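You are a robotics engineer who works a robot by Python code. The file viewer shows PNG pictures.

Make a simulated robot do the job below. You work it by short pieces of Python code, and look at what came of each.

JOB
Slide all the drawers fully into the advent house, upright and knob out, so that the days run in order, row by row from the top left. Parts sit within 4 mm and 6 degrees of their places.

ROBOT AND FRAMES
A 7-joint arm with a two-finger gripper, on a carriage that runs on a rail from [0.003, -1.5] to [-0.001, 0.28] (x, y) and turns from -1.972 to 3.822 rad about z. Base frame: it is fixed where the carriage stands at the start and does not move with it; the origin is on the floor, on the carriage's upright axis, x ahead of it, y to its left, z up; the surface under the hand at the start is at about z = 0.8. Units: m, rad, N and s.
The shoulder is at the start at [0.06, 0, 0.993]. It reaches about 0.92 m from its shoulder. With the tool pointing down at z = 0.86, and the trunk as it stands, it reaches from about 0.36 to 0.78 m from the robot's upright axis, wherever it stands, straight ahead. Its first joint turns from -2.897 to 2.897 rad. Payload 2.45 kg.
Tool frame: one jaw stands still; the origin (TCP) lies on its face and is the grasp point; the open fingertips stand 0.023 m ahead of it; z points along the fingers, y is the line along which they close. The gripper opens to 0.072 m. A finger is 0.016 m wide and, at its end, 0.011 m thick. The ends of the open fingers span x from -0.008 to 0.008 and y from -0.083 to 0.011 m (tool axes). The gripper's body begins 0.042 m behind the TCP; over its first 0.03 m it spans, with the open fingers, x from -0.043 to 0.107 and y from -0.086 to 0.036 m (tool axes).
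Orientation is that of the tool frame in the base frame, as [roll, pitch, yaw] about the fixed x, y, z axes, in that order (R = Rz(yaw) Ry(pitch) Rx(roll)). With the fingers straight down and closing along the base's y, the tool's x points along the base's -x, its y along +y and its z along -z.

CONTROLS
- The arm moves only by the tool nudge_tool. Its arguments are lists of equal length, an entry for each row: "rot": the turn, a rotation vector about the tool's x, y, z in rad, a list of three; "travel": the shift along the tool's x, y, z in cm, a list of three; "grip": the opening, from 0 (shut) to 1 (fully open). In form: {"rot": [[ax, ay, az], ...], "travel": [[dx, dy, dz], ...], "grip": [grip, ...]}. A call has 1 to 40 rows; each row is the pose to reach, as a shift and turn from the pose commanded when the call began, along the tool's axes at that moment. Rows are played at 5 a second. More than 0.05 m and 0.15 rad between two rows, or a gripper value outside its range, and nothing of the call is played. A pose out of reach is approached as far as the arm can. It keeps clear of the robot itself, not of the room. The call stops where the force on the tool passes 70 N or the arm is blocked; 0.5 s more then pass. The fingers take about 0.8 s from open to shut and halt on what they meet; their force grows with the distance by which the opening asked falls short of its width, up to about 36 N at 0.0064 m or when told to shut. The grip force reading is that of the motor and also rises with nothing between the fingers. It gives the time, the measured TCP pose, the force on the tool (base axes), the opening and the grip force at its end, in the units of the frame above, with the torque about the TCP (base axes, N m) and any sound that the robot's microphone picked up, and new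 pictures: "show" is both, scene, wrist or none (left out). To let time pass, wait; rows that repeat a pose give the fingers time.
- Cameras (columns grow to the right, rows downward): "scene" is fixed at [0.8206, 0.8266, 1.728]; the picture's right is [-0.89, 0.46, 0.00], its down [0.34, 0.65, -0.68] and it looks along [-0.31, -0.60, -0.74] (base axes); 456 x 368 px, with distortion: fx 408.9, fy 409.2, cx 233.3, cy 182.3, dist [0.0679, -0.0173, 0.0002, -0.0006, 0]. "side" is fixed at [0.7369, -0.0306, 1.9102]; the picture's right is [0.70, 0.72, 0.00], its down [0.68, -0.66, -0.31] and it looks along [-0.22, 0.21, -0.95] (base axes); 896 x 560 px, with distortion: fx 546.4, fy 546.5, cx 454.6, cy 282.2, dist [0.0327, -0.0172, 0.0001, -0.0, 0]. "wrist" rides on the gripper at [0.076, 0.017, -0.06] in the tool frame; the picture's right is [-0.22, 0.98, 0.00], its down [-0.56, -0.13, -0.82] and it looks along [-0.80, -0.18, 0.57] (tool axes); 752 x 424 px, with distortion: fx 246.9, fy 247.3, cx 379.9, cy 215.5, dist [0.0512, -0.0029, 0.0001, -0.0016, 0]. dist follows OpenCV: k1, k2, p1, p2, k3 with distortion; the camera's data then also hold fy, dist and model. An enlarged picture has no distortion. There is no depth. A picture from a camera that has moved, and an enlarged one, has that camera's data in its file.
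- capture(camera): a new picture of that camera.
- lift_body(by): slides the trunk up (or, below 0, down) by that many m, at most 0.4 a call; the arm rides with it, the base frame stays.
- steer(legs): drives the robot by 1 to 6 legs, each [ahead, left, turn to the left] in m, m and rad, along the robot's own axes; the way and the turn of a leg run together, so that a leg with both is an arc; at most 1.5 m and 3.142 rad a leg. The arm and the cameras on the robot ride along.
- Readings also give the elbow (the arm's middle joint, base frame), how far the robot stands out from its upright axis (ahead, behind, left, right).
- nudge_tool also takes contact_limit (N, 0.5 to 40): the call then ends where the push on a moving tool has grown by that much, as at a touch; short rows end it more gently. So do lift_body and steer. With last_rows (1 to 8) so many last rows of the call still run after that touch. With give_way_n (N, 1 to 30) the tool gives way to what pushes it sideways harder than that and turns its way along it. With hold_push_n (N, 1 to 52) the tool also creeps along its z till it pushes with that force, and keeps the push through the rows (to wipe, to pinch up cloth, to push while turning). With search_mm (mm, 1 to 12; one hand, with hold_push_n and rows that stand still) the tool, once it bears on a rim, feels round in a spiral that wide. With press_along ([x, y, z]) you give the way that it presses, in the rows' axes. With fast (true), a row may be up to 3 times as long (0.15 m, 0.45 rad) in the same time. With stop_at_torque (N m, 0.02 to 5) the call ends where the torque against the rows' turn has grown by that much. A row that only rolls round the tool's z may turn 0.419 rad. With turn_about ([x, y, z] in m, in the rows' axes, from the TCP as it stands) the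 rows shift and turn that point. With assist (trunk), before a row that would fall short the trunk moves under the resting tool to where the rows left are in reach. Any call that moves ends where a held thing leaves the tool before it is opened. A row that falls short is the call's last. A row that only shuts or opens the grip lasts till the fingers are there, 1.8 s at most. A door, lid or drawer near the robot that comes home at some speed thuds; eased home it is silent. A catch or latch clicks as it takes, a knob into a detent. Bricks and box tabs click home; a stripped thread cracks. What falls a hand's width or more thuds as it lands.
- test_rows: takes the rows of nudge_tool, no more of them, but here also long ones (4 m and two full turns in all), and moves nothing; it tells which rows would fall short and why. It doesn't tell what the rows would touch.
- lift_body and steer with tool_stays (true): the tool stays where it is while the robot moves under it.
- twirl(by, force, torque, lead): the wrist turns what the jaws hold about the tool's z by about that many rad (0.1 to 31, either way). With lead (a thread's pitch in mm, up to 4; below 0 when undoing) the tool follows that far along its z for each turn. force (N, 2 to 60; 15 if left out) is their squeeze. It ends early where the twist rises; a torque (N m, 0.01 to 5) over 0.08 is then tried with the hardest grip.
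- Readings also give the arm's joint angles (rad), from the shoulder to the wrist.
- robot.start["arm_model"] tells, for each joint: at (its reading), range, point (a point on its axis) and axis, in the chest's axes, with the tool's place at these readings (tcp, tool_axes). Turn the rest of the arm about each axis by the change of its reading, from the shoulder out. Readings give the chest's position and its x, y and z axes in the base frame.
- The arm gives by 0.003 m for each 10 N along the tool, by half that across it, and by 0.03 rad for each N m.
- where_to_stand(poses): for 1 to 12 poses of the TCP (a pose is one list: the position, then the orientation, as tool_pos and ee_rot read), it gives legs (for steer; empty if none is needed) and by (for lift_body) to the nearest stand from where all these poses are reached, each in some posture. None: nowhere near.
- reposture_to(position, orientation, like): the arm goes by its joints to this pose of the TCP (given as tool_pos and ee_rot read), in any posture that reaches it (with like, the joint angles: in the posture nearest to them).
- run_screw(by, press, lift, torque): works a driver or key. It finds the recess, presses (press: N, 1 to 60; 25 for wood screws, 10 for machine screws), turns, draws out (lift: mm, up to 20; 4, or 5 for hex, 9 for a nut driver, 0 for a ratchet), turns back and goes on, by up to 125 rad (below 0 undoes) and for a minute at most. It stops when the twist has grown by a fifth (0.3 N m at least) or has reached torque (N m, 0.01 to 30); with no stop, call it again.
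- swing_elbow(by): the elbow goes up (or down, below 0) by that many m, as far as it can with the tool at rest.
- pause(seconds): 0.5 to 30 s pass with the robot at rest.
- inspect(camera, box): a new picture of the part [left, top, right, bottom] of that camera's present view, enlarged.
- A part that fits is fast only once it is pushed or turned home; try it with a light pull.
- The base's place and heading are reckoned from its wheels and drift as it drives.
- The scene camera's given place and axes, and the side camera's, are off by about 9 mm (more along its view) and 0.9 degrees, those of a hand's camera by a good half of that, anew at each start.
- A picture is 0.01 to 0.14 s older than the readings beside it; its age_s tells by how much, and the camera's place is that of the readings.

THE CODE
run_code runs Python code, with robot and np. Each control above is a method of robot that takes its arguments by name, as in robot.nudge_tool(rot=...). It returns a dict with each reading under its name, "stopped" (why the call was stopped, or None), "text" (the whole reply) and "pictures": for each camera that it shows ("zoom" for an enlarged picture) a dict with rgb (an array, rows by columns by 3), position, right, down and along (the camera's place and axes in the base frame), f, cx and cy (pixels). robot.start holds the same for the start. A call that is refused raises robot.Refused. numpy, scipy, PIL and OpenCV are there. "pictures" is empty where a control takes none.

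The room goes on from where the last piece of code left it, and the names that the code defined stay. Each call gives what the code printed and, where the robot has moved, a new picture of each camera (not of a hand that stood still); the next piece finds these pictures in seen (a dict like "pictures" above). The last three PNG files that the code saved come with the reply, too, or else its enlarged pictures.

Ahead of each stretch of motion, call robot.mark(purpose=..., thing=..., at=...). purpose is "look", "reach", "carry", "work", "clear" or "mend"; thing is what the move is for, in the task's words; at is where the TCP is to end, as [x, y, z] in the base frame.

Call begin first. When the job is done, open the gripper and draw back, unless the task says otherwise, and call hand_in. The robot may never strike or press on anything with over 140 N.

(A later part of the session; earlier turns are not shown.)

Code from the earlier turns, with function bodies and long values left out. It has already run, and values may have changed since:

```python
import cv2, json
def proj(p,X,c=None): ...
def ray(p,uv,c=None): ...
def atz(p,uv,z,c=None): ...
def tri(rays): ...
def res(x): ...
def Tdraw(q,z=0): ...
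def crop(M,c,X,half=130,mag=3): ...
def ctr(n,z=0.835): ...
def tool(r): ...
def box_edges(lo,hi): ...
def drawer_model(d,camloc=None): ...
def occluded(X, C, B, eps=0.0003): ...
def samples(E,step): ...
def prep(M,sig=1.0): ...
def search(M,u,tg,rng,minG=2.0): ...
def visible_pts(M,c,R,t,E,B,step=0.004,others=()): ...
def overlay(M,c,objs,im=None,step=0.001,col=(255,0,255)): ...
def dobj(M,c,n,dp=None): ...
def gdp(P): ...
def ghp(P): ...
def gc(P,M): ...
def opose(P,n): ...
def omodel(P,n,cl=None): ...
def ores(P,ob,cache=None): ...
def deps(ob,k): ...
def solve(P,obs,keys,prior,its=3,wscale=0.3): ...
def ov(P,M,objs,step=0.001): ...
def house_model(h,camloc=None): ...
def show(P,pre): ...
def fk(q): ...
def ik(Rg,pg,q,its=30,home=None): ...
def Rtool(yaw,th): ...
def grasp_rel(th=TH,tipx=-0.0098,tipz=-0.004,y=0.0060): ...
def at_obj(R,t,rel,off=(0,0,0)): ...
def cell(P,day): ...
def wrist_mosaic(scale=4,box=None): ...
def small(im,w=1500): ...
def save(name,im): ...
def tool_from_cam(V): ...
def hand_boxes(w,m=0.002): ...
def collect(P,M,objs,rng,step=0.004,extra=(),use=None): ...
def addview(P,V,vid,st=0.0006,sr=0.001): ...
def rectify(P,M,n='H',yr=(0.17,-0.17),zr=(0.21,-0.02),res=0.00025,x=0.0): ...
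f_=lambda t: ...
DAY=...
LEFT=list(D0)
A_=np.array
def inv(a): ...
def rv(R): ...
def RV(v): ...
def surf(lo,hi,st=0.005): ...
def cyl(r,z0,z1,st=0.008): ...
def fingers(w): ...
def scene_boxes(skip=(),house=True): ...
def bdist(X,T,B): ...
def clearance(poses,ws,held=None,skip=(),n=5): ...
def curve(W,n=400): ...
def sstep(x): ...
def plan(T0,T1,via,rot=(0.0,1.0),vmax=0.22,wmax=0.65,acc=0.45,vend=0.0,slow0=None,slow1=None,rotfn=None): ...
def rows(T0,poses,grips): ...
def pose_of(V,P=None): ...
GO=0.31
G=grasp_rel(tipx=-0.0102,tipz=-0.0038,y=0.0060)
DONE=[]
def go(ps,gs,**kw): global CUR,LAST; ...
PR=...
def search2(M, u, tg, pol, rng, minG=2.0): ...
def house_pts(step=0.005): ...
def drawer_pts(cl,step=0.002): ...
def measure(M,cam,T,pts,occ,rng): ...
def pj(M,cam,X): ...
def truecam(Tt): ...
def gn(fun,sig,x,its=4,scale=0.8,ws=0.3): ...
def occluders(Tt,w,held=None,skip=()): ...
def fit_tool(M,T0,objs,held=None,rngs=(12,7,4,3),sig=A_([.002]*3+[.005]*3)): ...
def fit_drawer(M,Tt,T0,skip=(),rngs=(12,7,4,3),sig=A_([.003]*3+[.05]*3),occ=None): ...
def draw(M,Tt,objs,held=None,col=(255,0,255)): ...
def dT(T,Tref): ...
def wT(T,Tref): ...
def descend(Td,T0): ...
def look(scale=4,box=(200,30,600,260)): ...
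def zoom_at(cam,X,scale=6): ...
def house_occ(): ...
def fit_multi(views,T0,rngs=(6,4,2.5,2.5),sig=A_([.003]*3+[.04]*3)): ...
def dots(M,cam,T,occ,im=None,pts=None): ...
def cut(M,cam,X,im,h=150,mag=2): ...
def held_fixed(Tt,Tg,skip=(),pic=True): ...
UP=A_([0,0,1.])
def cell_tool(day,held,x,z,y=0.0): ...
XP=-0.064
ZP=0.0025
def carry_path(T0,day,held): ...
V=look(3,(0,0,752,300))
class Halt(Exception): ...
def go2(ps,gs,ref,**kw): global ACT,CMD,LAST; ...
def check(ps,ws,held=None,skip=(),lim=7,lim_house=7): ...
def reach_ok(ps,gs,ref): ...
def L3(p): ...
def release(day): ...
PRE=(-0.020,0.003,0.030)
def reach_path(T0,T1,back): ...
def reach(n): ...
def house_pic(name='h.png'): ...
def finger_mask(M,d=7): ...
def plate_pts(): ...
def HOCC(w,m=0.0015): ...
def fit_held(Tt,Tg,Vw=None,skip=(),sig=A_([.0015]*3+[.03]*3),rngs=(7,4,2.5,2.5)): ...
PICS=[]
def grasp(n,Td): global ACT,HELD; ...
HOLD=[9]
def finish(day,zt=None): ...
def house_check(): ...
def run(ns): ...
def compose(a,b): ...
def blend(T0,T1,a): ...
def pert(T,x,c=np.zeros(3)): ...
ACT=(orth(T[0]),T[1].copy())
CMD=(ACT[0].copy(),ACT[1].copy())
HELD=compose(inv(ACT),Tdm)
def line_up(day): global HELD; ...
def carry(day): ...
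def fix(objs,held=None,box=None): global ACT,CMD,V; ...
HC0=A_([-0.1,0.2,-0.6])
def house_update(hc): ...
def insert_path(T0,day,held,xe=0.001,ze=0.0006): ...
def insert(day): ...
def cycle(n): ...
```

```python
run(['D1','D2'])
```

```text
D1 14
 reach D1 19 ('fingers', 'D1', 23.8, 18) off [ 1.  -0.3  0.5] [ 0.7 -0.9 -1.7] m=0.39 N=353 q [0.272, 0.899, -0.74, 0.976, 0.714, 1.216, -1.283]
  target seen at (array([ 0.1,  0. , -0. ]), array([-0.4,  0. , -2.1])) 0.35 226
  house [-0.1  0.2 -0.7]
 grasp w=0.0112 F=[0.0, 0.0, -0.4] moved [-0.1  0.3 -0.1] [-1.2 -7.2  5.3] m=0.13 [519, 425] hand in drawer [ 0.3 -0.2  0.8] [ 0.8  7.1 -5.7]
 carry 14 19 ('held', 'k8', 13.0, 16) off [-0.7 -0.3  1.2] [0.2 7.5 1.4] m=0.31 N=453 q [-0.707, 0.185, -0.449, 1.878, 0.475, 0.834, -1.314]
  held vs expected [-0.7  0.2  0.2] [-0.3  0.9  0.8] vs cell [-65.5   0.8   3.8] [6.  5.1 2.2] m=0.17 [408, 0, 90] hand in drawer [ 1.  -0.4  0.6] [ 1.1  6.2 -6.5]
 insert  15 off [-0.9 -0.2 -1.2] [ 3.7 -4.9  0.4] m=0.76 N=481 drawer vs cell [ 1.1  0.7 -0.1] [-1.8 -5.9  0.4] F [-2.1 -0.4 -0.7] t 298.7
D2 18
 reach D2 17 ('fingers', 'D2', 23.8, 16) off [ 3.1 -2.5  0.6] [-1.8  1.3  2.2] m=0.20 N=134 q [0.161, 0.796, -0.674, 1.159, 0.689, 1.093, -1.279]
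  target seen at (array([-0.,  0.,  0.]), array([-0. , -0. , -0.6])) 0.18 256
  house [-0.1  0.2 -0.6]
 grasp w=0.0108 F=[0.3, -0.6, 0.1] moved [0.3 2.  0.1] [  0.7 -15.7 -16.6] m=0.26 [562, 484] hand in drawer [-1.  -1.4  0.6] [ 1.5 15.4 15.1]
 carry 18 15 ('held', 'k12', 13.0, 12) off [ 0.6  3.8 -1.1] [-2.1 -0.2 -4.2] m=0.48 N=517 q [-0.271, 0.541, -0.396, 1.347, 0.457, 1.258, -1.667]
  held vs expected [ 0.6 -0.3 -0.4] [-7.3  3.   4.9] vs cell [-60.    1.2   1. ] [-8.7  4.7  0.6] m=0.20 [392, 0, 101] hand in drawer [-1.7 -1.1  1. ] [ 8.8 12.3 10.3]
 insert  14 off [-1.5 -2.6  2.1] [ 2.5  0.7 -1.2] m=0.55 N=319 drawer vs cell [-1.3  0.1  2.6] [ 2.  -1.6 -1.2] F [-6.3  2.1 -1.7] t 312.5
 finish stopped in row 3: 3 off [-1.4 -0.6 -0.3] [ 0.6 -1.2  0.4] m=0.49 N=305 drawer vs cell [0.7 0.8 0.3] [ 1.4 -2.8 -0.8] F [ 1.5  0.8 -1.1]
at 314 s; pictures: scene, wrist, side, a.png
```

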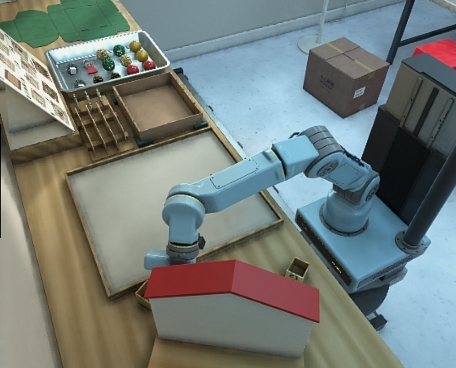

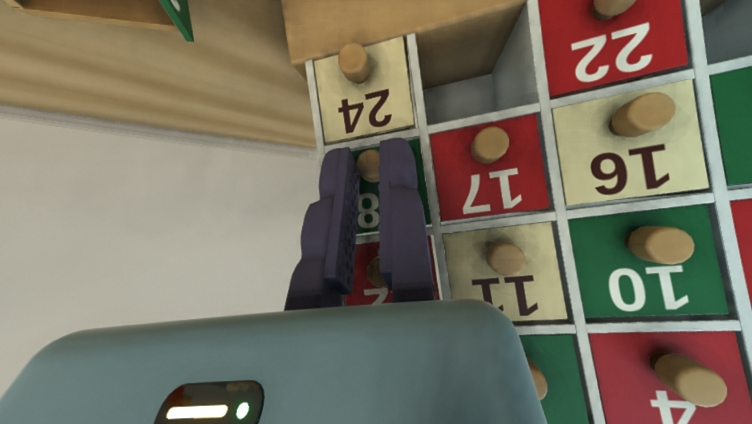

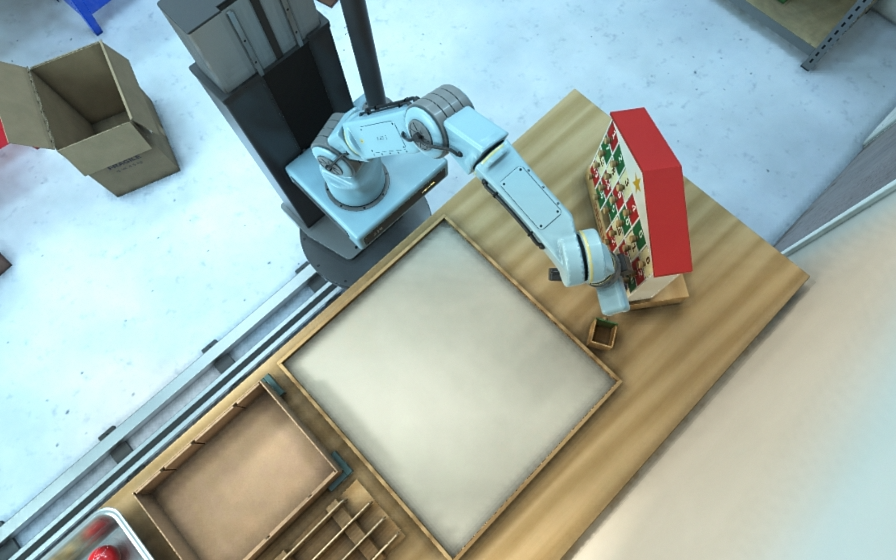

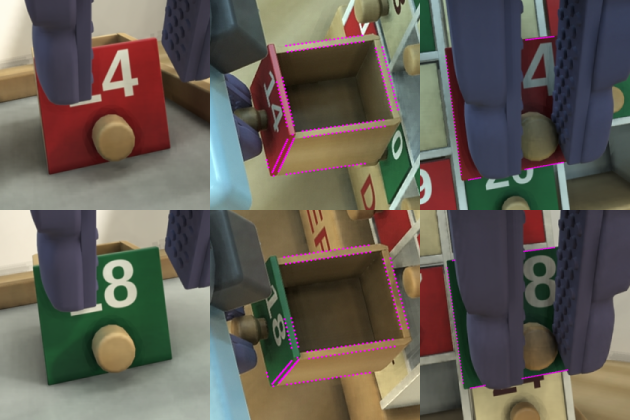

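```python
def cross_rel(sign,th,tipz):
    R=Rtool(sign*np.pi/2,th); tip=A_([0.0 if sign>0 else 0.050,sign*0.003,tipz]); return R,tip-0.023*R[:,2]
GX=cross_rel(+1,np.radians(60),0.029); WO=0.059
Td=opose(PR,'E1')
def xoff(GX,back,gap): return GX[0],GX[1]-GX[0][:,2]*back+GX[0][:,1]*gap
DONE.append(18)
print('grasp',clearance([compose(Td,xoff(GX,0,0.003))],[WO],n=6))
print('pre',clearance([compose(Td,xoff(GX,0.03,0.003))],[WO],n=4))
Rc=cell(PR,18)[0]; Tc=(CMD[0],CMD[1]+Rc@A_([-0.026,0.0025,0.003]))
T1=compose(Td,xoff(GX,0.03,0.003))
ps=plan(Tc,T1,[Tc[1]+Rc@A_([-0.025,-0.01,0.005]),T1[1]-T1[0][:,2]*0.03],vmax=0.15); gs=np.interp(np.arange(len(ps)),[0,len(ps)-2],[GO,WO/0.072])
print(len(ps),clearance(ps,gs*0.072)); DONE.remove(18)
for psi,xy in ((0,(0.64,0.17)),(10,(0.62,0.16))):
    Tp=Tdraw((xy[0],xy[1],np.radians(psi)),PR['ztray']); Tt=compose(Tp,GX)
    q=A_(LAST['joint angles']); C=A_(LAST['chest axes']).T; cp=A_(LAST['chest position'])
    for nm,T_ in (('pre',T1),('put',Tt),('knob',at_obj(*Tp,G))):
        q,e=ik(C.T@T_[0],C.T@(T_[1]-cp),q,60); print(nm,np.round(q,2),round(e,4))
```

```text
grasp [('fingers', 'E1', 3.0, 0), ('fingers', 'tray', 3.9, 0), ('box', 'house', 21.2, 0), ('body', 'k18', 22.3, 0), ('fingers', 'table', 25.0, 0), ('fingers', 'house', 26.0, 0)]
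pre [('fingers', 'E1', 11.4, 0), ('fingers', 'tray', 29.9, 0), ('box', 'k12', 31.5, 0), ('box', 'house', 33.0, 0)]
6 [('fingers', 'E1', 11.4, 5), ('fingers', 'k18', 26.6, 0), ('fingers', 'tray', 29.9, 5), ('box', 'k12', 31.1, 4), ('box', 'house', 33.0, 5)]
pre [-0.39  0.7  -0.57  1.24  0.48  1.08 -1.15] 0.0
put [ 0.23  0.7  -0.15  1.2   0.04  1.77 -2.59] 0.0
knob [-0.33  0.44 -0.66  1.88  0.83  0.54 -1.12] 0.0
pre [-0.39  0.7  -0.57  1.24  0.48  1.08 -1.15] 0.0
put [ 0.27  0.69 -0.1   1.2  -0.08  1.87 -2.78] 0.0
knob [-0.18  0.39 -0.55  1.92  0.87  0.62 -1.42] 0.0
at 314 s; pictures: none, as the robot has not moved
```

```python
release(18); HOLD[0]=None
Rc=cell(PR,18)[0]; Td=opose(PR,'E1'); T1=compose(Td,xoff(GX,0.03,0.003))
ps=plan(CMD,T1,[CMD[1]+Rc@A_([-0.025,-0.01,0.005]),T1[1]-T1[0][:,2]*0.03],vmax=0.15); gs=np.interp(np.arange(len(ps)),[0,len(ps)-2],[GO,WO/0.072])
print(check(ps,gs*0.072)); reach_ok(ps,gs,CMD)
robot.mark(purpose='reach',thing='drawer 23',at=L3(compose(Td,GX)[1]))
r=go2(ps,gs,CMD); print(r['stopped'],r['width'])
print(fix(['H','E1'],box=(0,0,752,424)))
T2,m,N,sd_=fit_drawer(V,ACT,Td,skip=('E1',),rngs=(8,6,4,3),sig=A_([.002,.002,.001,.002,.002,.01])); print('target seen at',dT(T2,Td),m,N)
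save('a.png',small(draw(V,ACT,['H','E1'])[::-1,::-1][350:1272,300:1900],800))
if np.abs(dT(T2,Td)[0]).max()>2: raise Halt('E1 off')
def cross_grasp(n,Td,GX):
    global HELD
    Tg=compose(Td,xoff(GX,0,0.0008))
    ps=plan(ACT,Tg,[compose(Td,xoff(GX,0.012,0.003))[1],compose(Td,xoff(GX,0.001,0.003))[1]],vmax=0.08)
    print(clearance(ps,[WO]*len(ps),n=3))
    r=go2(ps+[Tg],[WO/0.072]*len(ps)+[0.045/0.072],ACT)
    print(r['stopped'],r['width'],r['gripper_force'],r['wrist_force'])
    if r['stopped'] or not 0.046<r['width']<0.0515: raise Halt(r['text'])
    Tr=blend(tool(r),tool_from_cam(robot.capture(camera='wrist')['pictures']['wrist']),0.5); Ta=blend(ACT,Tr,0.4)
    Tdm,m,N,sd_,im=fit_held(Ta,Td,None,(n,),sig=A_([.002,.002,.0007,.02,.02,.03]))
    HELD=compose(inv(Ta),Tdm); LEFT.remove(n); print('moved',*dT(Tdm,Td),m,N,'hand in drawer',*wT(inv(HELD),GX)); save('b.png',im)
cross_grasp('E1',T2,GX)
```

```text
('fingers', 'E1', 11.4, 5)
None 0.059
off [ 0.2  1.4 -1.7] [8.  0.5 2.6] m=0.48 N=363
target seen at (array([-0.1, -0.4,  0.2]), array([-0.7,  1.7,  1.4])) 0.30304367627870593 458
[('fingers', 'E1', 0.8, 2), ('fingers', 'tray', 4.0, 2), ('box', 'house', 23.1, 2)]
None 0.0497 21.2 [-0.2, 0.1, -0.2]
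moved [-0.2  0.5 -0.1] [ 3.8 -2.2 -0.3] 0.146921664419683 [101, 199] hand in drawer [ 0.5 -0.   0.5] [-3.5 -2.6  2.3]
at 319 s; pictures: scene, wrist, side, a.png, b.png
```

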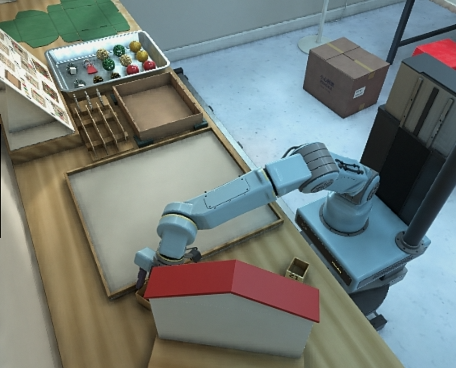

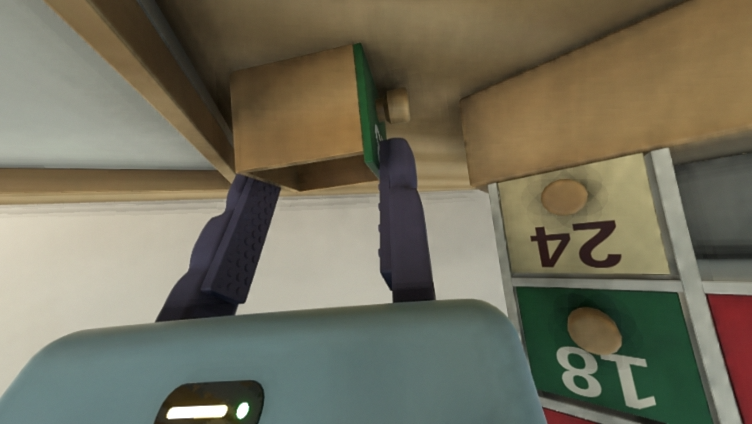

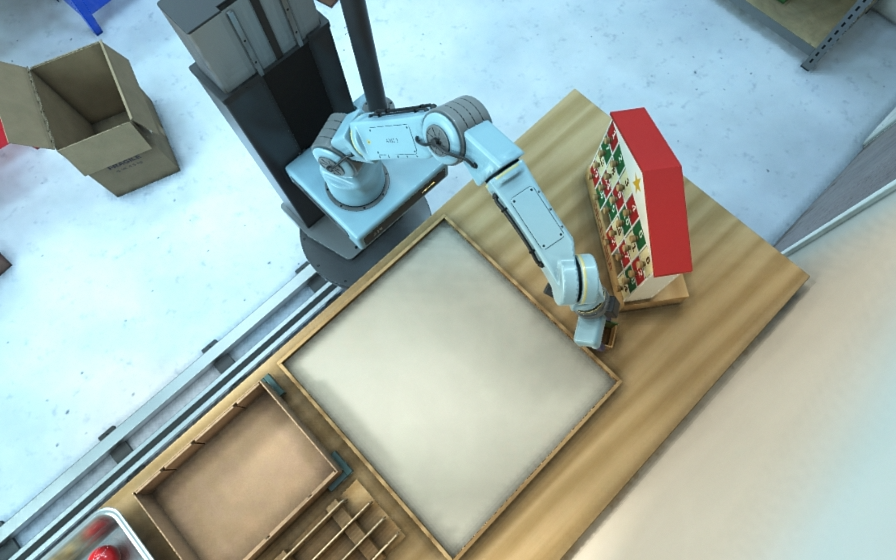

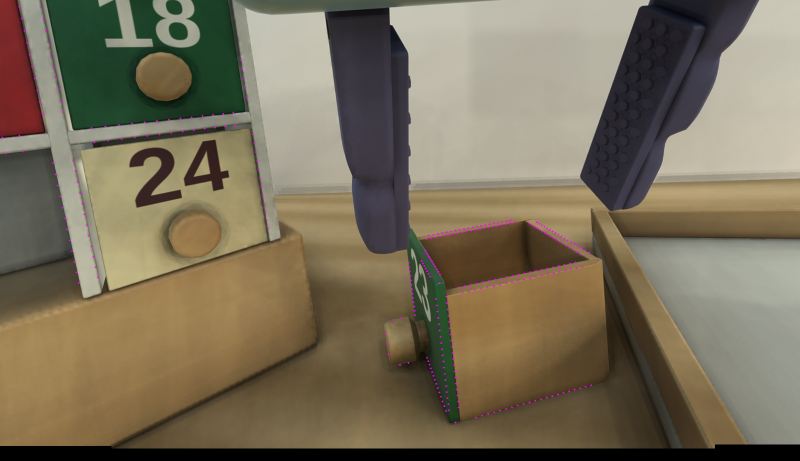

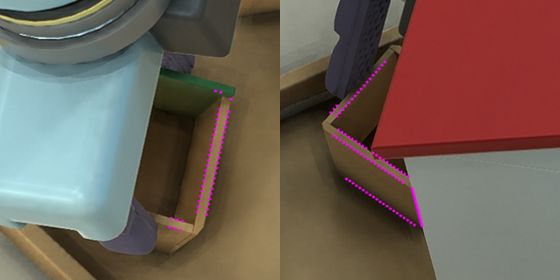

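```python
GC=0.045/0.072
def set_down(day,Tp,via_fn,rotfn=None,rot=(0.2,0.95)):
    T1=compose((Tp[0],Tp[1]+UP*0.005),inv(HELD))
    ps=plan(CMD,T1,via_fn(CMD[1],T1[1]),rot=rot,slow0=(0.01,0.05),rotfn=rotfn); gs=[GC]*len(ps)
    print(len(ps),clearance(ps,[0.05]*len(ps),None,n=3),clearance(ps[2:-2],[0.05]*len(ps),HELD,n=3))
    check(ps[2:-3],[0.05]*len(ps),HELD,lim=5); reach_ok(ps,gs,CMD)
    robot.mark(purpose='carry',thing='drawer %d, to turn its knob toward the robot'%day,at=L3(T1[1]-UP*0.005))
    r=go2(ps,gs,CMD)
    if r['stopped'] or r['width']<0.046: raise Halt(r['text'])
    Tr=blend(tool(r),tool_from_cam(robot.capture(camera='wrist')['pictures']['wrist']),0.5); Ta=blend(ACT,Tr,0.7)
    Tdm,m,N,sd_,im=fit_held(Ta,compose(Ta,HELD),None,sig=A_([.0012]*3+[.01]*3)); d=dT(Tdm,Tp); print('above the spot',*d,m,N,r['joint angles'])
    h=float(np.clip(d[0][2]/1000,0.002,0.008))+0.0005
    ps=[(ACT[0],ACT[1]-UP*h*a) for a in (0.45,0.75,0.92,1.0)]
    r=go2(ps,[GC]*4,ACT,contact_limit=3); print('down',r['stopped'],r['wrist_force'])
    return Tdm
def register(n,Tg,day,z):
    T0=Tdraw((Tg[1][0],Tg[1][1],np.arctan2(Tg[0][1,0],Tg[0][0,0])),z)
    T,m,N,sd_,im=fit_held(ACT,T0,None,skip=(n,),sig=A_([.002,.002,.0002,.001,.001,.03]))
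    PR[n+'x'],PR[n+'y']=T[1][:2];PR[n+'a']=np.arctan2(T[0][1,0],T[0][0,0]); DAY[n]=day
    if n not in LEFT: LEFT.append(n)
    print('stands at',np.round(T[1],4),round(np.degrees(PR[n+'a']),1),*dT(T,T0),round(m,2),N); return im
def let_go(day):
    R=ACT[0]; ps=[ACT]+[(R,ACT[1]+R[:,1]*0.003-R[:,2]*b) for b in (0.003,0.014,0.027,0.034)]
    robot.mark(purpose='clear',thing='drawer %d'%day,at=L3(ps[-1][1]))
    r=go2(ps,[WO/0.072]*5,ACT)
    if r['stopped']: raise Halt(r['text'])
def to_knob(n):
    Td=opose(PR,n); T1=at_obj(*Td,G,PRE); zt=Td[1][2]+0.085
    a=CMD[1]*0.8+0.2*T1[1]; a[2]=zt; b=T1[1]-Td[0][:,0]*0.012; b[2]=zt
    ps=plan(CMD,T1,[a,b],rot=(0.0,0.9)); gs=np.interp(np.arange(len(ps)),[1,len(ps)-4],[WO/0.072,GO])
    print(len(ps),check(ps,gs*0.072)); reach_ok(ps,gs,CMD)
    robot.mark(purpose='reach',thing='drawer %d'%DAY[n],at=L3(at_obj(*Td,G)[1]))
    r=go2(ps,gs,CMD)
    if r['stopped']: raise Halt(r['text'])
    im=register(n,Td,DAY[n],Td[1][2]); Td=opose(PR,n)
    print(fix([n,'H']),r['joint angles'])
    T2,m,N,sd_=fit_drawer(V,ACT,Td,skip=(n,),rngs=(6,4,3),sig=A_([.0007,.002,.002,.002,.002,.004])); print('target seen at',dT(T2,Td),round(m,2),N)
    save('a.png',np.hstack([im,cv2.resize(cut(V,truecam(ACT),Td[1]+A_([0,0,0.02]),draw(V,ACT,[n]),h=200,mag=1)[::-1,::-1],(280,280),interpolation=cv2.INTER_AREA)]))
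    return T2
Tp=Tdraw((0.655,0.185,np.radians(-15)),PR['ztray'])
Tdm=set_down(23,Tp,lambda a,b:[a+UP*0.045,a+UP*0.06+0.25*(b-a),b+UP*0.04-0.1*(b-a),b+UP*0.015])
let_go(23)
register('F1',Tdm,23,PR['ztray'])
T2=to_knob('F1')
```

```text
12 [('fingers', 'tray', 13.9, 0), ('box', 'house', 24.0, 0), ('body', 'k18', 25.3, 0)] [('held', 'tray', 27.3, 7), ('held', 'table', 35.4, 7), ('box', 'house', 45.5, 0)]
above the spot [ 0.1 -1.5  3.4] [0.2 5.3 1.8] 0.17919193959401572 [81, 386] [0.148, 0.663, -0.251, 1.26, 0.216, 1.607, -2.334]
down None [0.6, -1.1, 0.2]
stands at [0.6543 0.1839 0.8091] -15.0 [-0.5  0.2 -0.1] [ 0.1  0.1 -2.5] 0.18 [156, 552]
16 ('fingers', 'F1', 18.6, 0)
stands at [0.6542 0.1839 0.8091] -15.1 [-0.   0.1 -0.1] [ 0.2  0.1 -1. ] 0.25 [494, 550]
off [ 1.3 -4.1 -0.1] [-1.5  0.9  2.2] m=0.21 N=121 [-0.634, 0.473, -0.941, 1.841, 0.567, 0.539, -0.553]
target seen at (array([-0.,  0., -0.]), array([-0.2, -0.2, -0.3])) 0.21 239
at 328 s; pictures: scene, wrist, side, a.png
```

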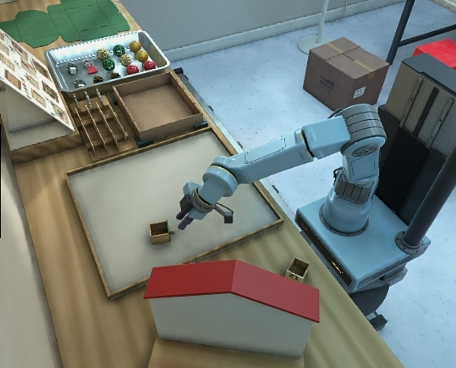

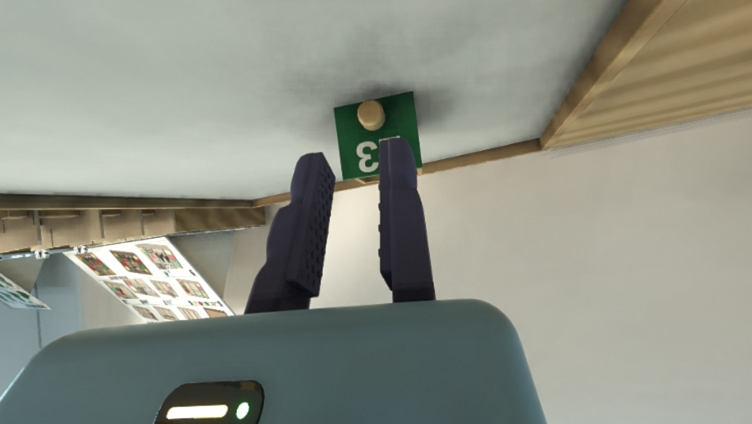

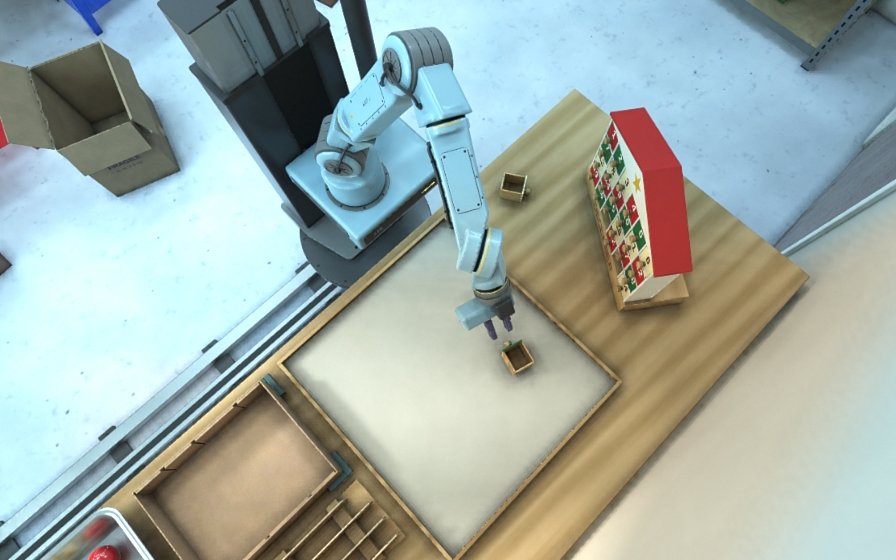

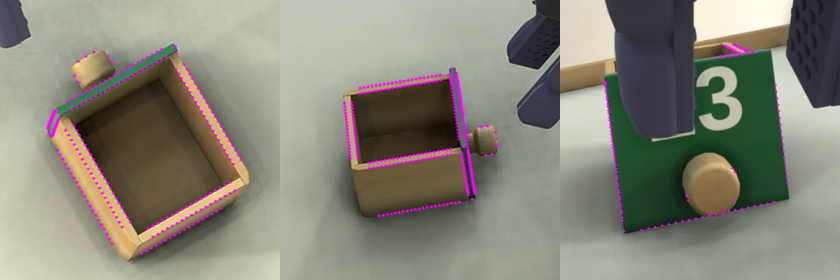

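```python
hc=house_check(); print(hc); house_update(hc[0])
grasp('F1',T2); carry(23); save('a.png',PICS[-1]); insert(23); HOLD[0]=23
GX2=cross_rel(-1,np.radians(72),0.027); Td=opose(PR,'E2')
DONE.append(23)
print('grasp',clearance([compose(Td,xoff(GX2,0,0.003))],[WO],n=4))
Tp2=Tdraw((0.425,0.462,np.radians(50)),PR['ztab'])
print('put',clearance([compose(Tp2,GX2)],[WO],skip=('E2',),n=4)); print('knob',clearance([at_obj(*Tp2,G)],[0.022],skip=('E2',),n=4))
DONE.remove(23)
def sim(Ts,q):
    C=A_(LAST['chest axes']).T; cp=A_(LAST['chest position']); out=[]
    for T_ in Ts: q,e=ik(C.T@T_[0],C.T@(T_[1]-cp),q,40); out.append(q)
    return A_(out)
Ta,Tb,Tc_=compose(Td,GX2),compose(Tp2,GX2),at_obj(*Tp2,G)
seq=[blend(ACT,Ta,a) for a in np.linspace(0,1,8)]+[blend(Ta,Tb,a) for a in np.linspace(0,1,16)]+[blend(Tb,Tc_,a) for a in np.linspace(0,1,10)]
print(np.round(rv(Tb[0]@Ta[0].T),2)); print(np.round(sim(seq,A_(LAST['joint angles']))[[0,7,11,15,19,23,28,33]],2))
```

```text
(array([ 0. , -0. ,  0.4]), np.float64(0.12), 508)
 grasp w=0.0106 F=[1.0, 0.4, 0.1] moved [0.1 1.2 0. ] [  5.2  -8.1 -10.6] m=0.19 [484, 541] hand in drawer [-0.3 -0.5  1. ] [-6.4  9.3  9.4]
 carry 23 15 ('held', 'k17', 12.7, 11) off [-2.   0.7  1.6] [-7.6 -0.7 -3.6] m=0.51 N=374 q [-0.365, 0.463, -0.4, 1.621, 0.597, 1.023, -1.695]
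  held vs expected [ 0.2  0.  -0.6] [-6.6 -0.6  2.3] vs cell [-64.6   1.8   3.4] [-11.6   5.2  -1.3] m=0.15 [402, 0, 100] hand in drawer [-0.5 -0.6  1.7] [0.2 9.8 7.1]
 insert  15 off [-0.2 -2.2 -0.7] [ 0.5 -1.   5.5] m=0.66 N=192 drawer vs cell [-0.1 -0.6  0.3] [-0.5 -1.   5.5] F [ 0.1 -0.2  0.4] t 336.8
grasp [('fingers', 'E2', 3.0, 0), ('fingers', 'table', 24.5, 0), ('body', 'E2', 45.0, 0), ('cam', 'tray', 51.3, 0)]
put [('fingers', 'table', 24.5, 0), ('flange', 'k7', 45.1, 0), ('flange', 'house', 48.8, 0), ('flange', 'k1', 51.6, 0)]
knob [('fingers', 'table', 3.6, 0), ('cam', 'table', 16.7, 0), ('body', 'table', 48.8, 0), ('cam', 'tray', 55.9, 0)]
[-0.   -0.   -2.84]
[[-0.41  0.58 -0.39  1.43  0.56  1.07 -1.57]
 [-0.47  0.16 -0.15  2.06  0.05  1.22 -2.37]
 [-0.55  0.13 -0.21  2.1   0.17  0.99 -1.76]
 [-0.74  0.12 -0.29  2.11  0.05  0.73 -0.71]
 [-1.01  0.2  -0.47  2.02 -0.3   0.77  0.39]
 [-1.17  0.37 -0.64  1.83 -0.4   1.08  1.05]
 [-1.1   0.17 -0.53  2.14 -0.4   0.54  0.69]
 [-0.36  0.06  0.03  2.37  0.95  0.36 -1.5 ]]
at 337 s; pictures: scene, wrist, side, a.png
```

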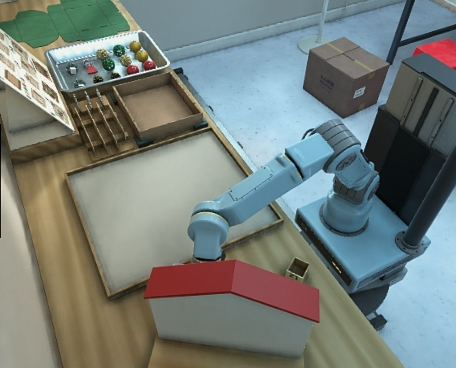

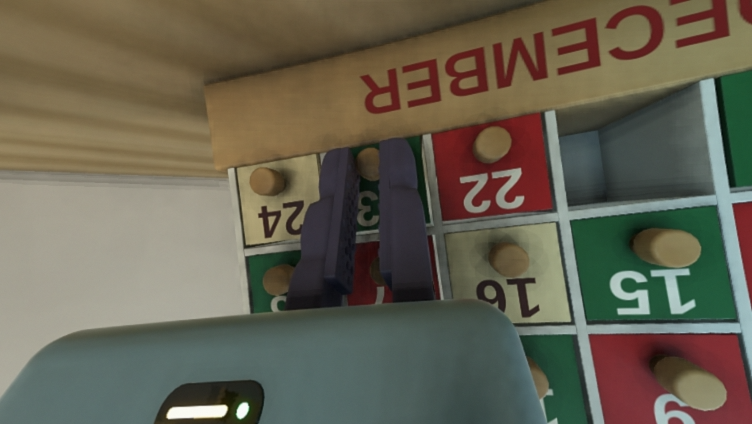

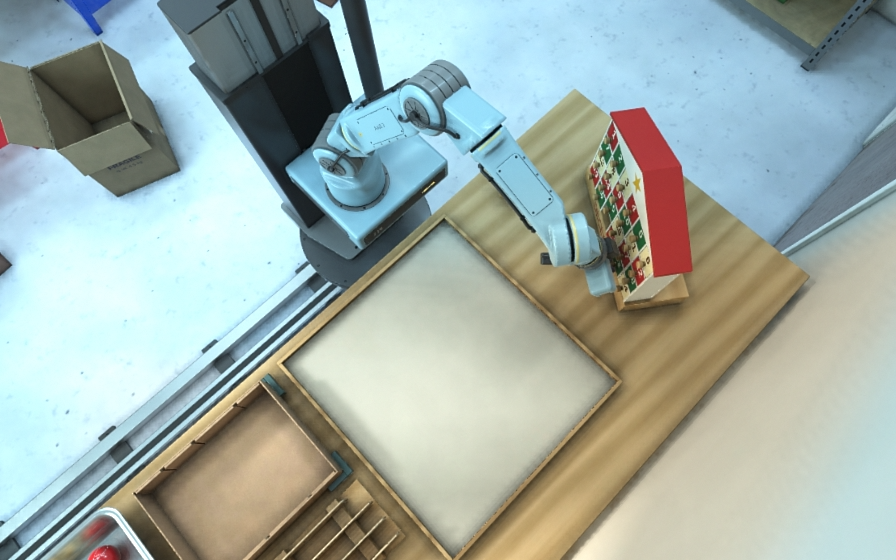

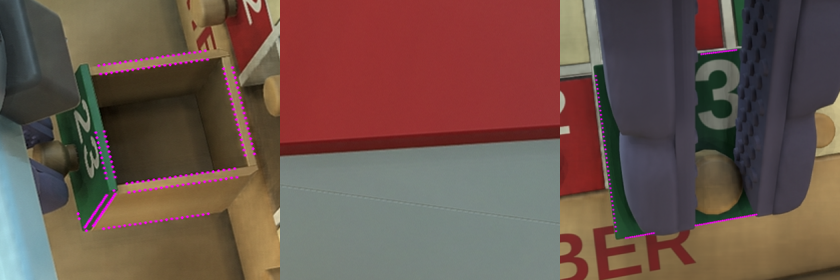

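```python
release(23); HOLD[0]=None
Td=opose(PR,'E2'); T1=compose(Td,xoff(GX2,0.03,0.003)); n_=cell(PR,23)[0][:,0]
ps=plan(CMD,T1,[CMD[1]-n_*0.05+UP*0.025,0.5*(CMD[1]+T1[1])-n_*0.06+UP*0.045,T1[1]-T1[0][:,2]*0.035],rot=(0.05,0.9)); gs=np.interp(np.arange(len(ps)),[1,len(ps)-3],[GO,WO/0.072])
print(len(ps),check(ps,gs*0.072)); reach_ok(ps,gs,CMD)
robot.mark(purpose='reach',thing='drawer 21',at=L3(compose(Td,GX2)[1]))
r=go2(ps,gs,CMD); print(r['stopped'],r['width'],r['joint angles'])
print(fix(['H','E2'],box=(0,0,752,424)))
T2,m,N,sd_=fit_drawer(V,ACT,Td,skip=('E2',),rngs=(8,6,4,3),sig=A_([.002,.002,.001,.002,.002,.01])); print('target seen at',dT(T2,Td),m,N)
save('a.png',small(draw(V,ACT,['H','E2'])[::-1,::-1][350:1272,600:2200],700))
if np.abs(dT(T2,Td)[0]).max()>2: raise Halt('E2 off')
cross_grasp('E2',T2,GX2)
```

```text
14 ('fingers', 'E2', 14.4, 13)
None 0.0592 [-0.405, 0.131, -0.113, 2.011, -0.009, 1.306, -2.384]
off [-1.4  1.2 -1.3] [ 2.1 -6.2  1.9] m=0.35 N=282
target seen at (array([0. , 0.1, 0.1]), array([-0.5,  1.2, -1.9])) 0.27424243088058964 447
[('fingers', 'E2', 0.8, 2), ('fingers', 'table', 24.5, 2), ('body', 'E2', 45.1, 2)]
None 0.0491 24.1 [-0.1, 0.6, -0.9]
moved [0.4 0.3 0.1] [ 1.6 -4.3 -1.4] 0.14252014183276368 [153, 191] hand in drawer [-0.3  0.8 -0.5] [-2.7  2.5  0.5]
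at 344 s; pictures: scene, wrist, side, a.png, b.png
```

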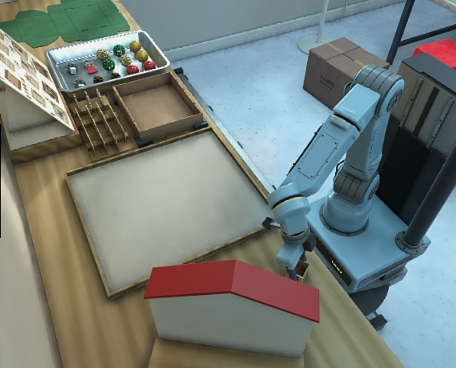

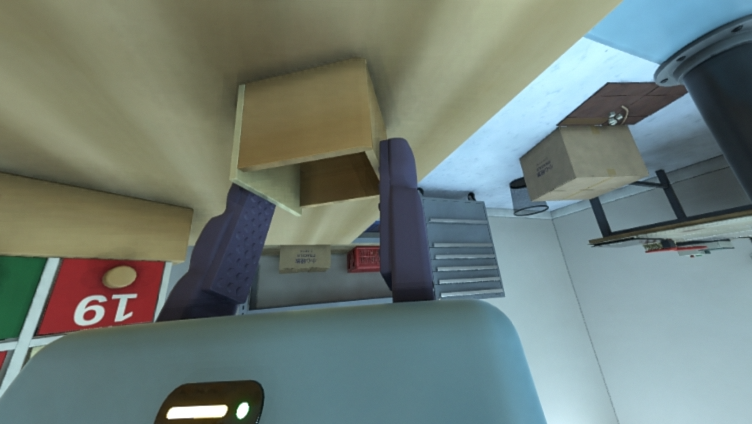

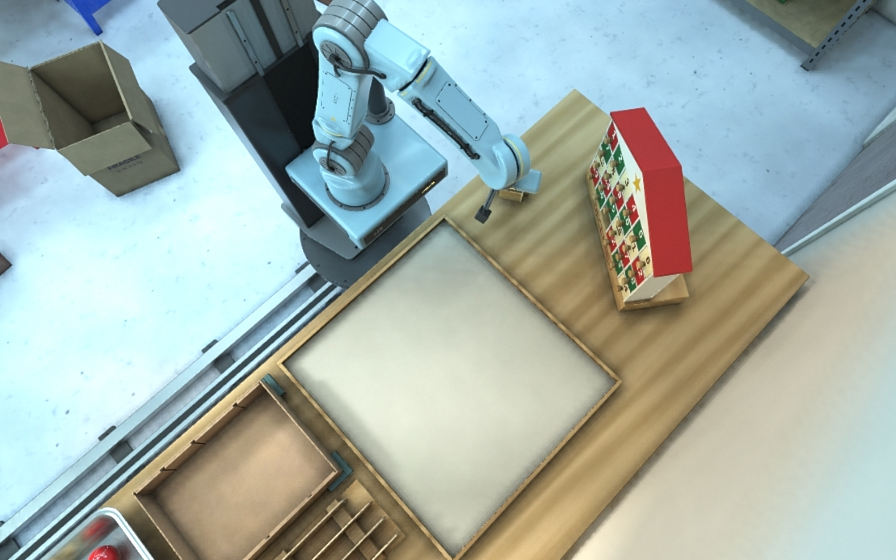

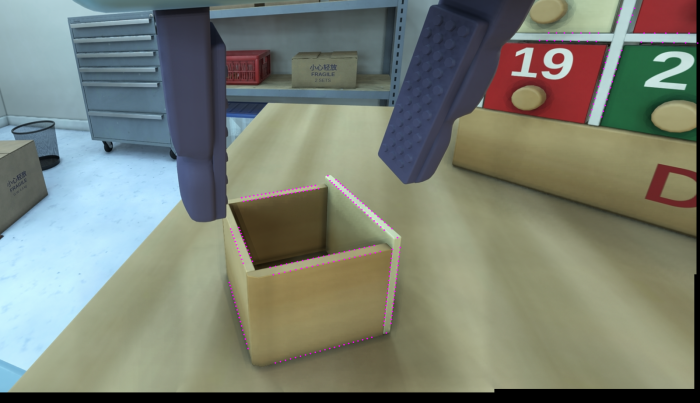

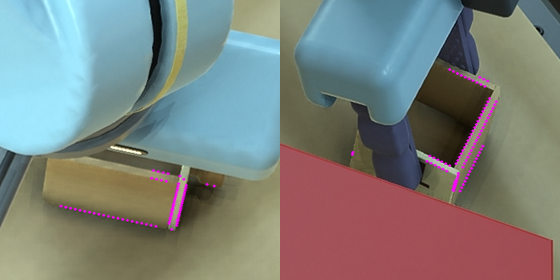

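```python
Tp2=Tdraw((0.413,0.440,PR['Ha']),PR['ztab'])
print('knob',clearance([at_obj(*Tp2,G)],[0.022],n=4))
CEN=(np.eye(3),A_([0.025,0,0])); C0=compose(compose(CMD,HELD),CEN); C1=compose((Tp2[0],Tp2[1]+UP*0.005),CEN)
w=rv(C1[0]@C0[0].T); N=28; ps=[]
vel=np.minimum(1,np.minimum(np.arange(1,N+1)-1.0,np.arange(N,0,-1)-0.6)/4).clip(0); f=np.cumsum(vel)/vel.sum()
for i in range(N):
    lift=0.016*sstep((i+1)/3.0)*sstep((N-1-i)/4.0)
    p=C0[1]+f[i]*(C1[1]-C0[1])+UP*lift
    ps.append(compose(compose((RV(w*f[i])@C0[0],p),inv(CEN)),inv(HELD)))
print(w,np.max(np.diff(f))*np.linalg.norm(w),clearance(ps[1:],[0.05]*N,HELD,n=5)); gs=[GC]*N
check(ps,[0.05]*N,None,lim=15,lim_house=30); reach_ok(ps,gs,CMD)
robot.mark(purpose='carry',thing='drawer 21, to turn its knob toward the robot',at=L3(ps[-1][1]-UP*0.005))
r=go2(ps,gs,CMD)
if r['stopped'] or r['width']<0.046: raise Halt(r['text'])
Tr=blend(tool(r),tool_from_cam(robot.capture(camera='wrist')['pictures']['wrist']),0.5); Ta=blend(ACT,Tr,0.7)
Tdm,m,Nn,sd_,im=fit_held(Ta,compose(Ta,HELD),None,sig=A_([.0012]*3+[.01]*3)); d=dT(Tdm,Tp2); print('above the spot',*d,m,Nn,r['joint angles'],wT(Tr,ACT))
h=float(np.clip(d[0][2]/1000,0.002,0.008))+0.0005
r=go2([(ACT[0],ACT[1]-UP*h*a) for a in (0.45,0.75,0.92,1.0)],[GC]*4,ACT,contact_limit=3); print('down',r['stopped'],r['wrist_force'])
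let_go(21)
register('E3',Tdm,21,PR['ztab'])
T2=to_knob('E3')
```

```text
knob [('fingers', 'table', 3.6, 0), ('cam', 'table', 16.7, 0), ('cam', 'tray', 32.9, 0), ('body', 'table', 48.8, 0)]
[-0.0052 -0.007  -2.7583] 0.11787465631412407 [('held', 'table', 5.0, 26), ('fingers', 'table', 29.0, 26), ('cam', 'tray', 63.5, 0), ('cam', 'table', 73.7, 26)]
above the spot [ 0.4 -2.   5.9] [-1.8 -1.5  1.7] 0.16621317709092012 [284, 103] [-0.958, 0.264, -0.36, 1.92, -0.55, 1.04, 1.129] (array([ 2.6, -1.5, -0.8]), array([ 0.1, -1.1, -1. ]))
down stopped in row 4: the force on the tool changed by as much as was asked; the commanded pose now lies on the row's line, as far along as the tool got [0.1, 0.5, -0.3]
stands at [0.4147 0.44   0.8012] 54.2 [0.6 0.7 0. ] [-0.  -0.  -4.4] 0.25 [379, 129]
16 ('fingers', 'E3', 17.1, 9)
stands at [0.4148 0.44   0.8012] 54.3 [ 0.  -0.1  0.1] [-0.  -0.   1.8] 0.22 [419, 253]
off [2.7 2.2 0.6] [ 1.7 -2.7 -5.7] m=0.47 N=300 [-1.103, -0.093, -0.787, 2.393, 0.644, 0.476, -1.407]
target seen at (array([-0.4,  0.1,  0.1]), array([-0.5, -0.2, -3.8])) 0.31 291
at 356 s; pictures: scene, wrist, side, a.png
```

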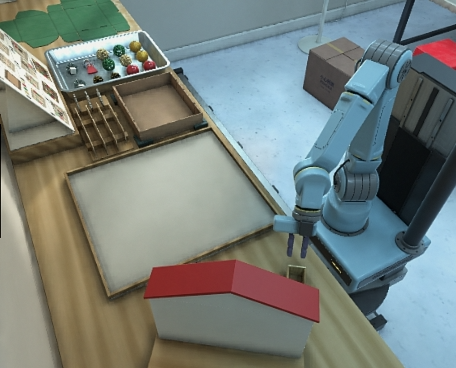

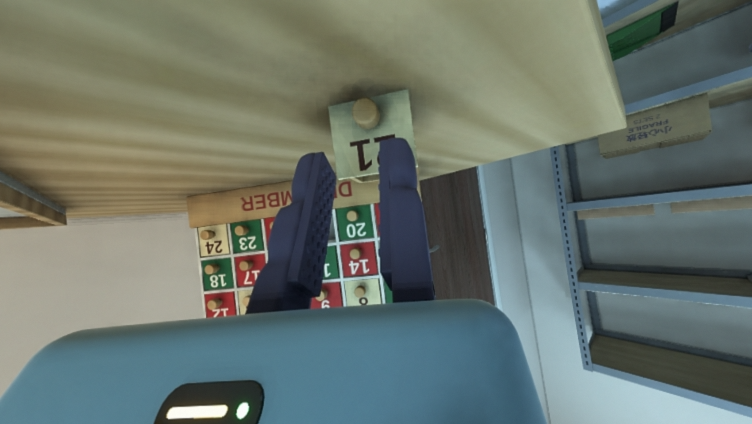

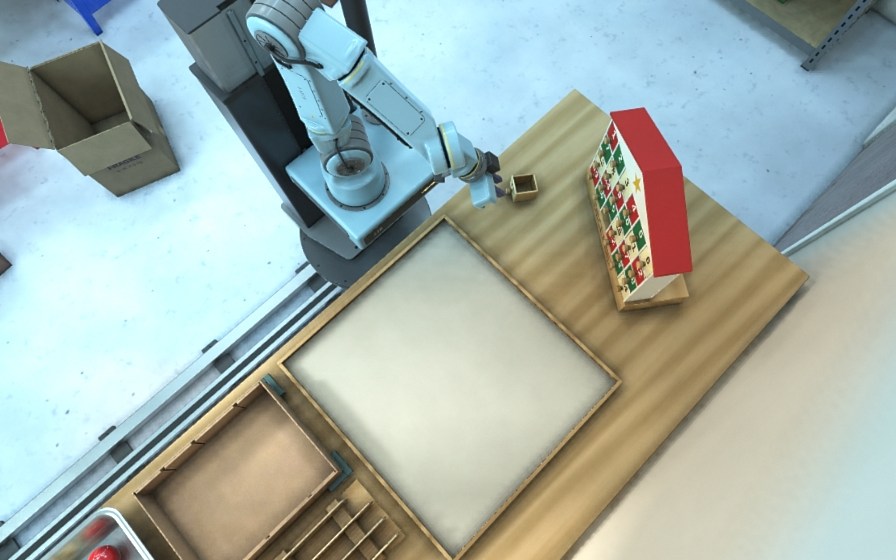

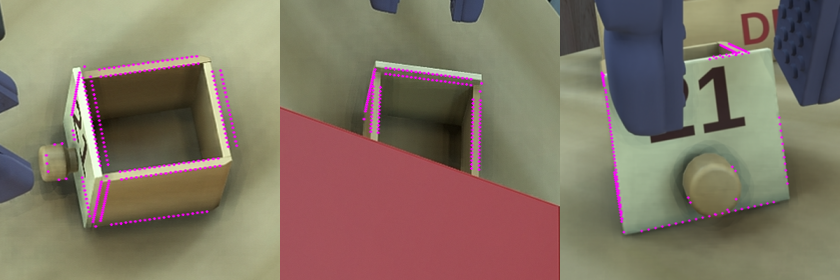

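```python
im=register('E3',pert(opose(PR,'E3'),A_([-0.003,0,0,0,0,0])),21,PR['ztab']); Td=opose(PR,'E3')
print(fix(['E3','H'],box=(0,0,752,424)))
T2,m,N,sd_=fit_drawer(V,ACT,Td,skip=('E3',),rngs=(6,4,3),sig=A_([.0007,.002,.002,.002,.002,.004])); print('target seen at',dT(T2,Td),round(m,2),N)
print('vs readings',wT(ACT,blend(tool(LAST),tool_from_cam(V),0.5)))
save('a.png',np.hstack([im,cv2.resize(cut(V,truecam(ACT),Td[1]+A_([0,0,0.02]),draw(V,ACT,['E3','H']),h=200,mag=1)[::-1,::-1],(280,280),interpolation=cv2.INTER_AREA)]))
T1=cell_tool(21,inv(G),XP,ZP); T0=at_obj(*Td,G)
def carry21(T0,held):
    T1=cell_tool(21,held,XP,ZP); n_=cell(PR,21)[0][:,0]
    return plan(T0,T1,[T0[1]+UP*0.04,T0[1]+0.3*(T1[1]-T0[1])+UP*0.04-n_*0.012,T1[1]-n_*0.035],rot=(0.1,0.9),slow0=(0.008,0.05))
ps=carry21(T0,inv(G)); print(len(ps),clearance(ps[1:],[0.011]*len(ps),inv(G),skip=('E3',)))
```

```text
stands at [0.4132 0.4376 0.8012] 54.5 [ 0.1 -0.1  0. ] [-0.  0.  4.] 0.15 [513, 267]
off [-1.1 -2.1 -0.2] [-1.1 -0.6  5.4] m=0.26 N=298
target seen at (array([ 0.1,  0. , -0. ]), array([-0.5, -0. , -3.2])) 0.24 291
vs readings (array([-1.5,  1. ,  0.6]), array([ 1.8,  0.4, -0.4]))
8 [('held', 'k15', 13.0, 6), ('held', 'house', 13.2, 6), ('held', 'k22', 21.5, 6), ('held', 'k20', 21.5, 6), ('held', 'k16', 25.1, 6)]
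at 356 s; pictures: a.png
```

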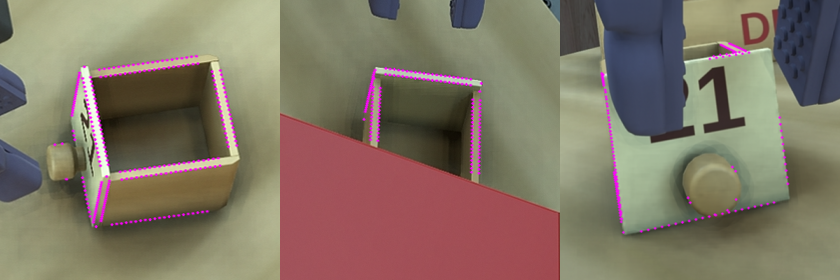

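```python
grasp('E3',T2)
ps=carry21(CMD,HELD); gs=[0]*len(ps); print(check(ps[1:],[0.011]*len(ps),HELD)); reach_ok(ps,gs,CMD)
robot.mark(purpose='carry',thing='drawer 21',at=L3(ps[-1][1]))
r=go2(ps,gs,CMD)
if r['stopped'] or r['width']<0.009: raise Halt(r['text'])
print(fix(['H'],HELD)); line_up(21); save('a.png',PICS[-1]); insert(21); HOLD[0]=21
```

```text
grasp w=0.0114 F=[0.4, -0.4, 0.3] moved [ 0.6 -0.1  0.2] [-1.8 -7.7 21.6] m=0.22 [464, 267] hand in drawer [-0.8 -0.   0.5] [  2.4   7.5 -22.5]
('held', 'k15', 13.0, 6)
off [-0.3 -0.9  0.4] [0.7 4.  2.8] m=0.21 N=243
  held vs expected [ 0.  -0.4 -0.3] [-6.9  1.4  0.2] vs cell [-64.9  -0.5   2.5] [-3.2  3.1  3. ] m=0.18 [414, 0, 89] hand in drawer [-0.8  0.2  0.8] [  9.3   6.2 -22.7]
 insert  15 off [-1.4 -0.5  0. ] [-7.1 -1.6 -7.9] m=0.35 N=259 drawer vs cell [0.3 0.3 0.7] [-5.4  4.8 -7.9] F [-2.6 -1.6 -0.9] t 363.0
at 363 s; pictures: scene, wrist, side, a.png
```

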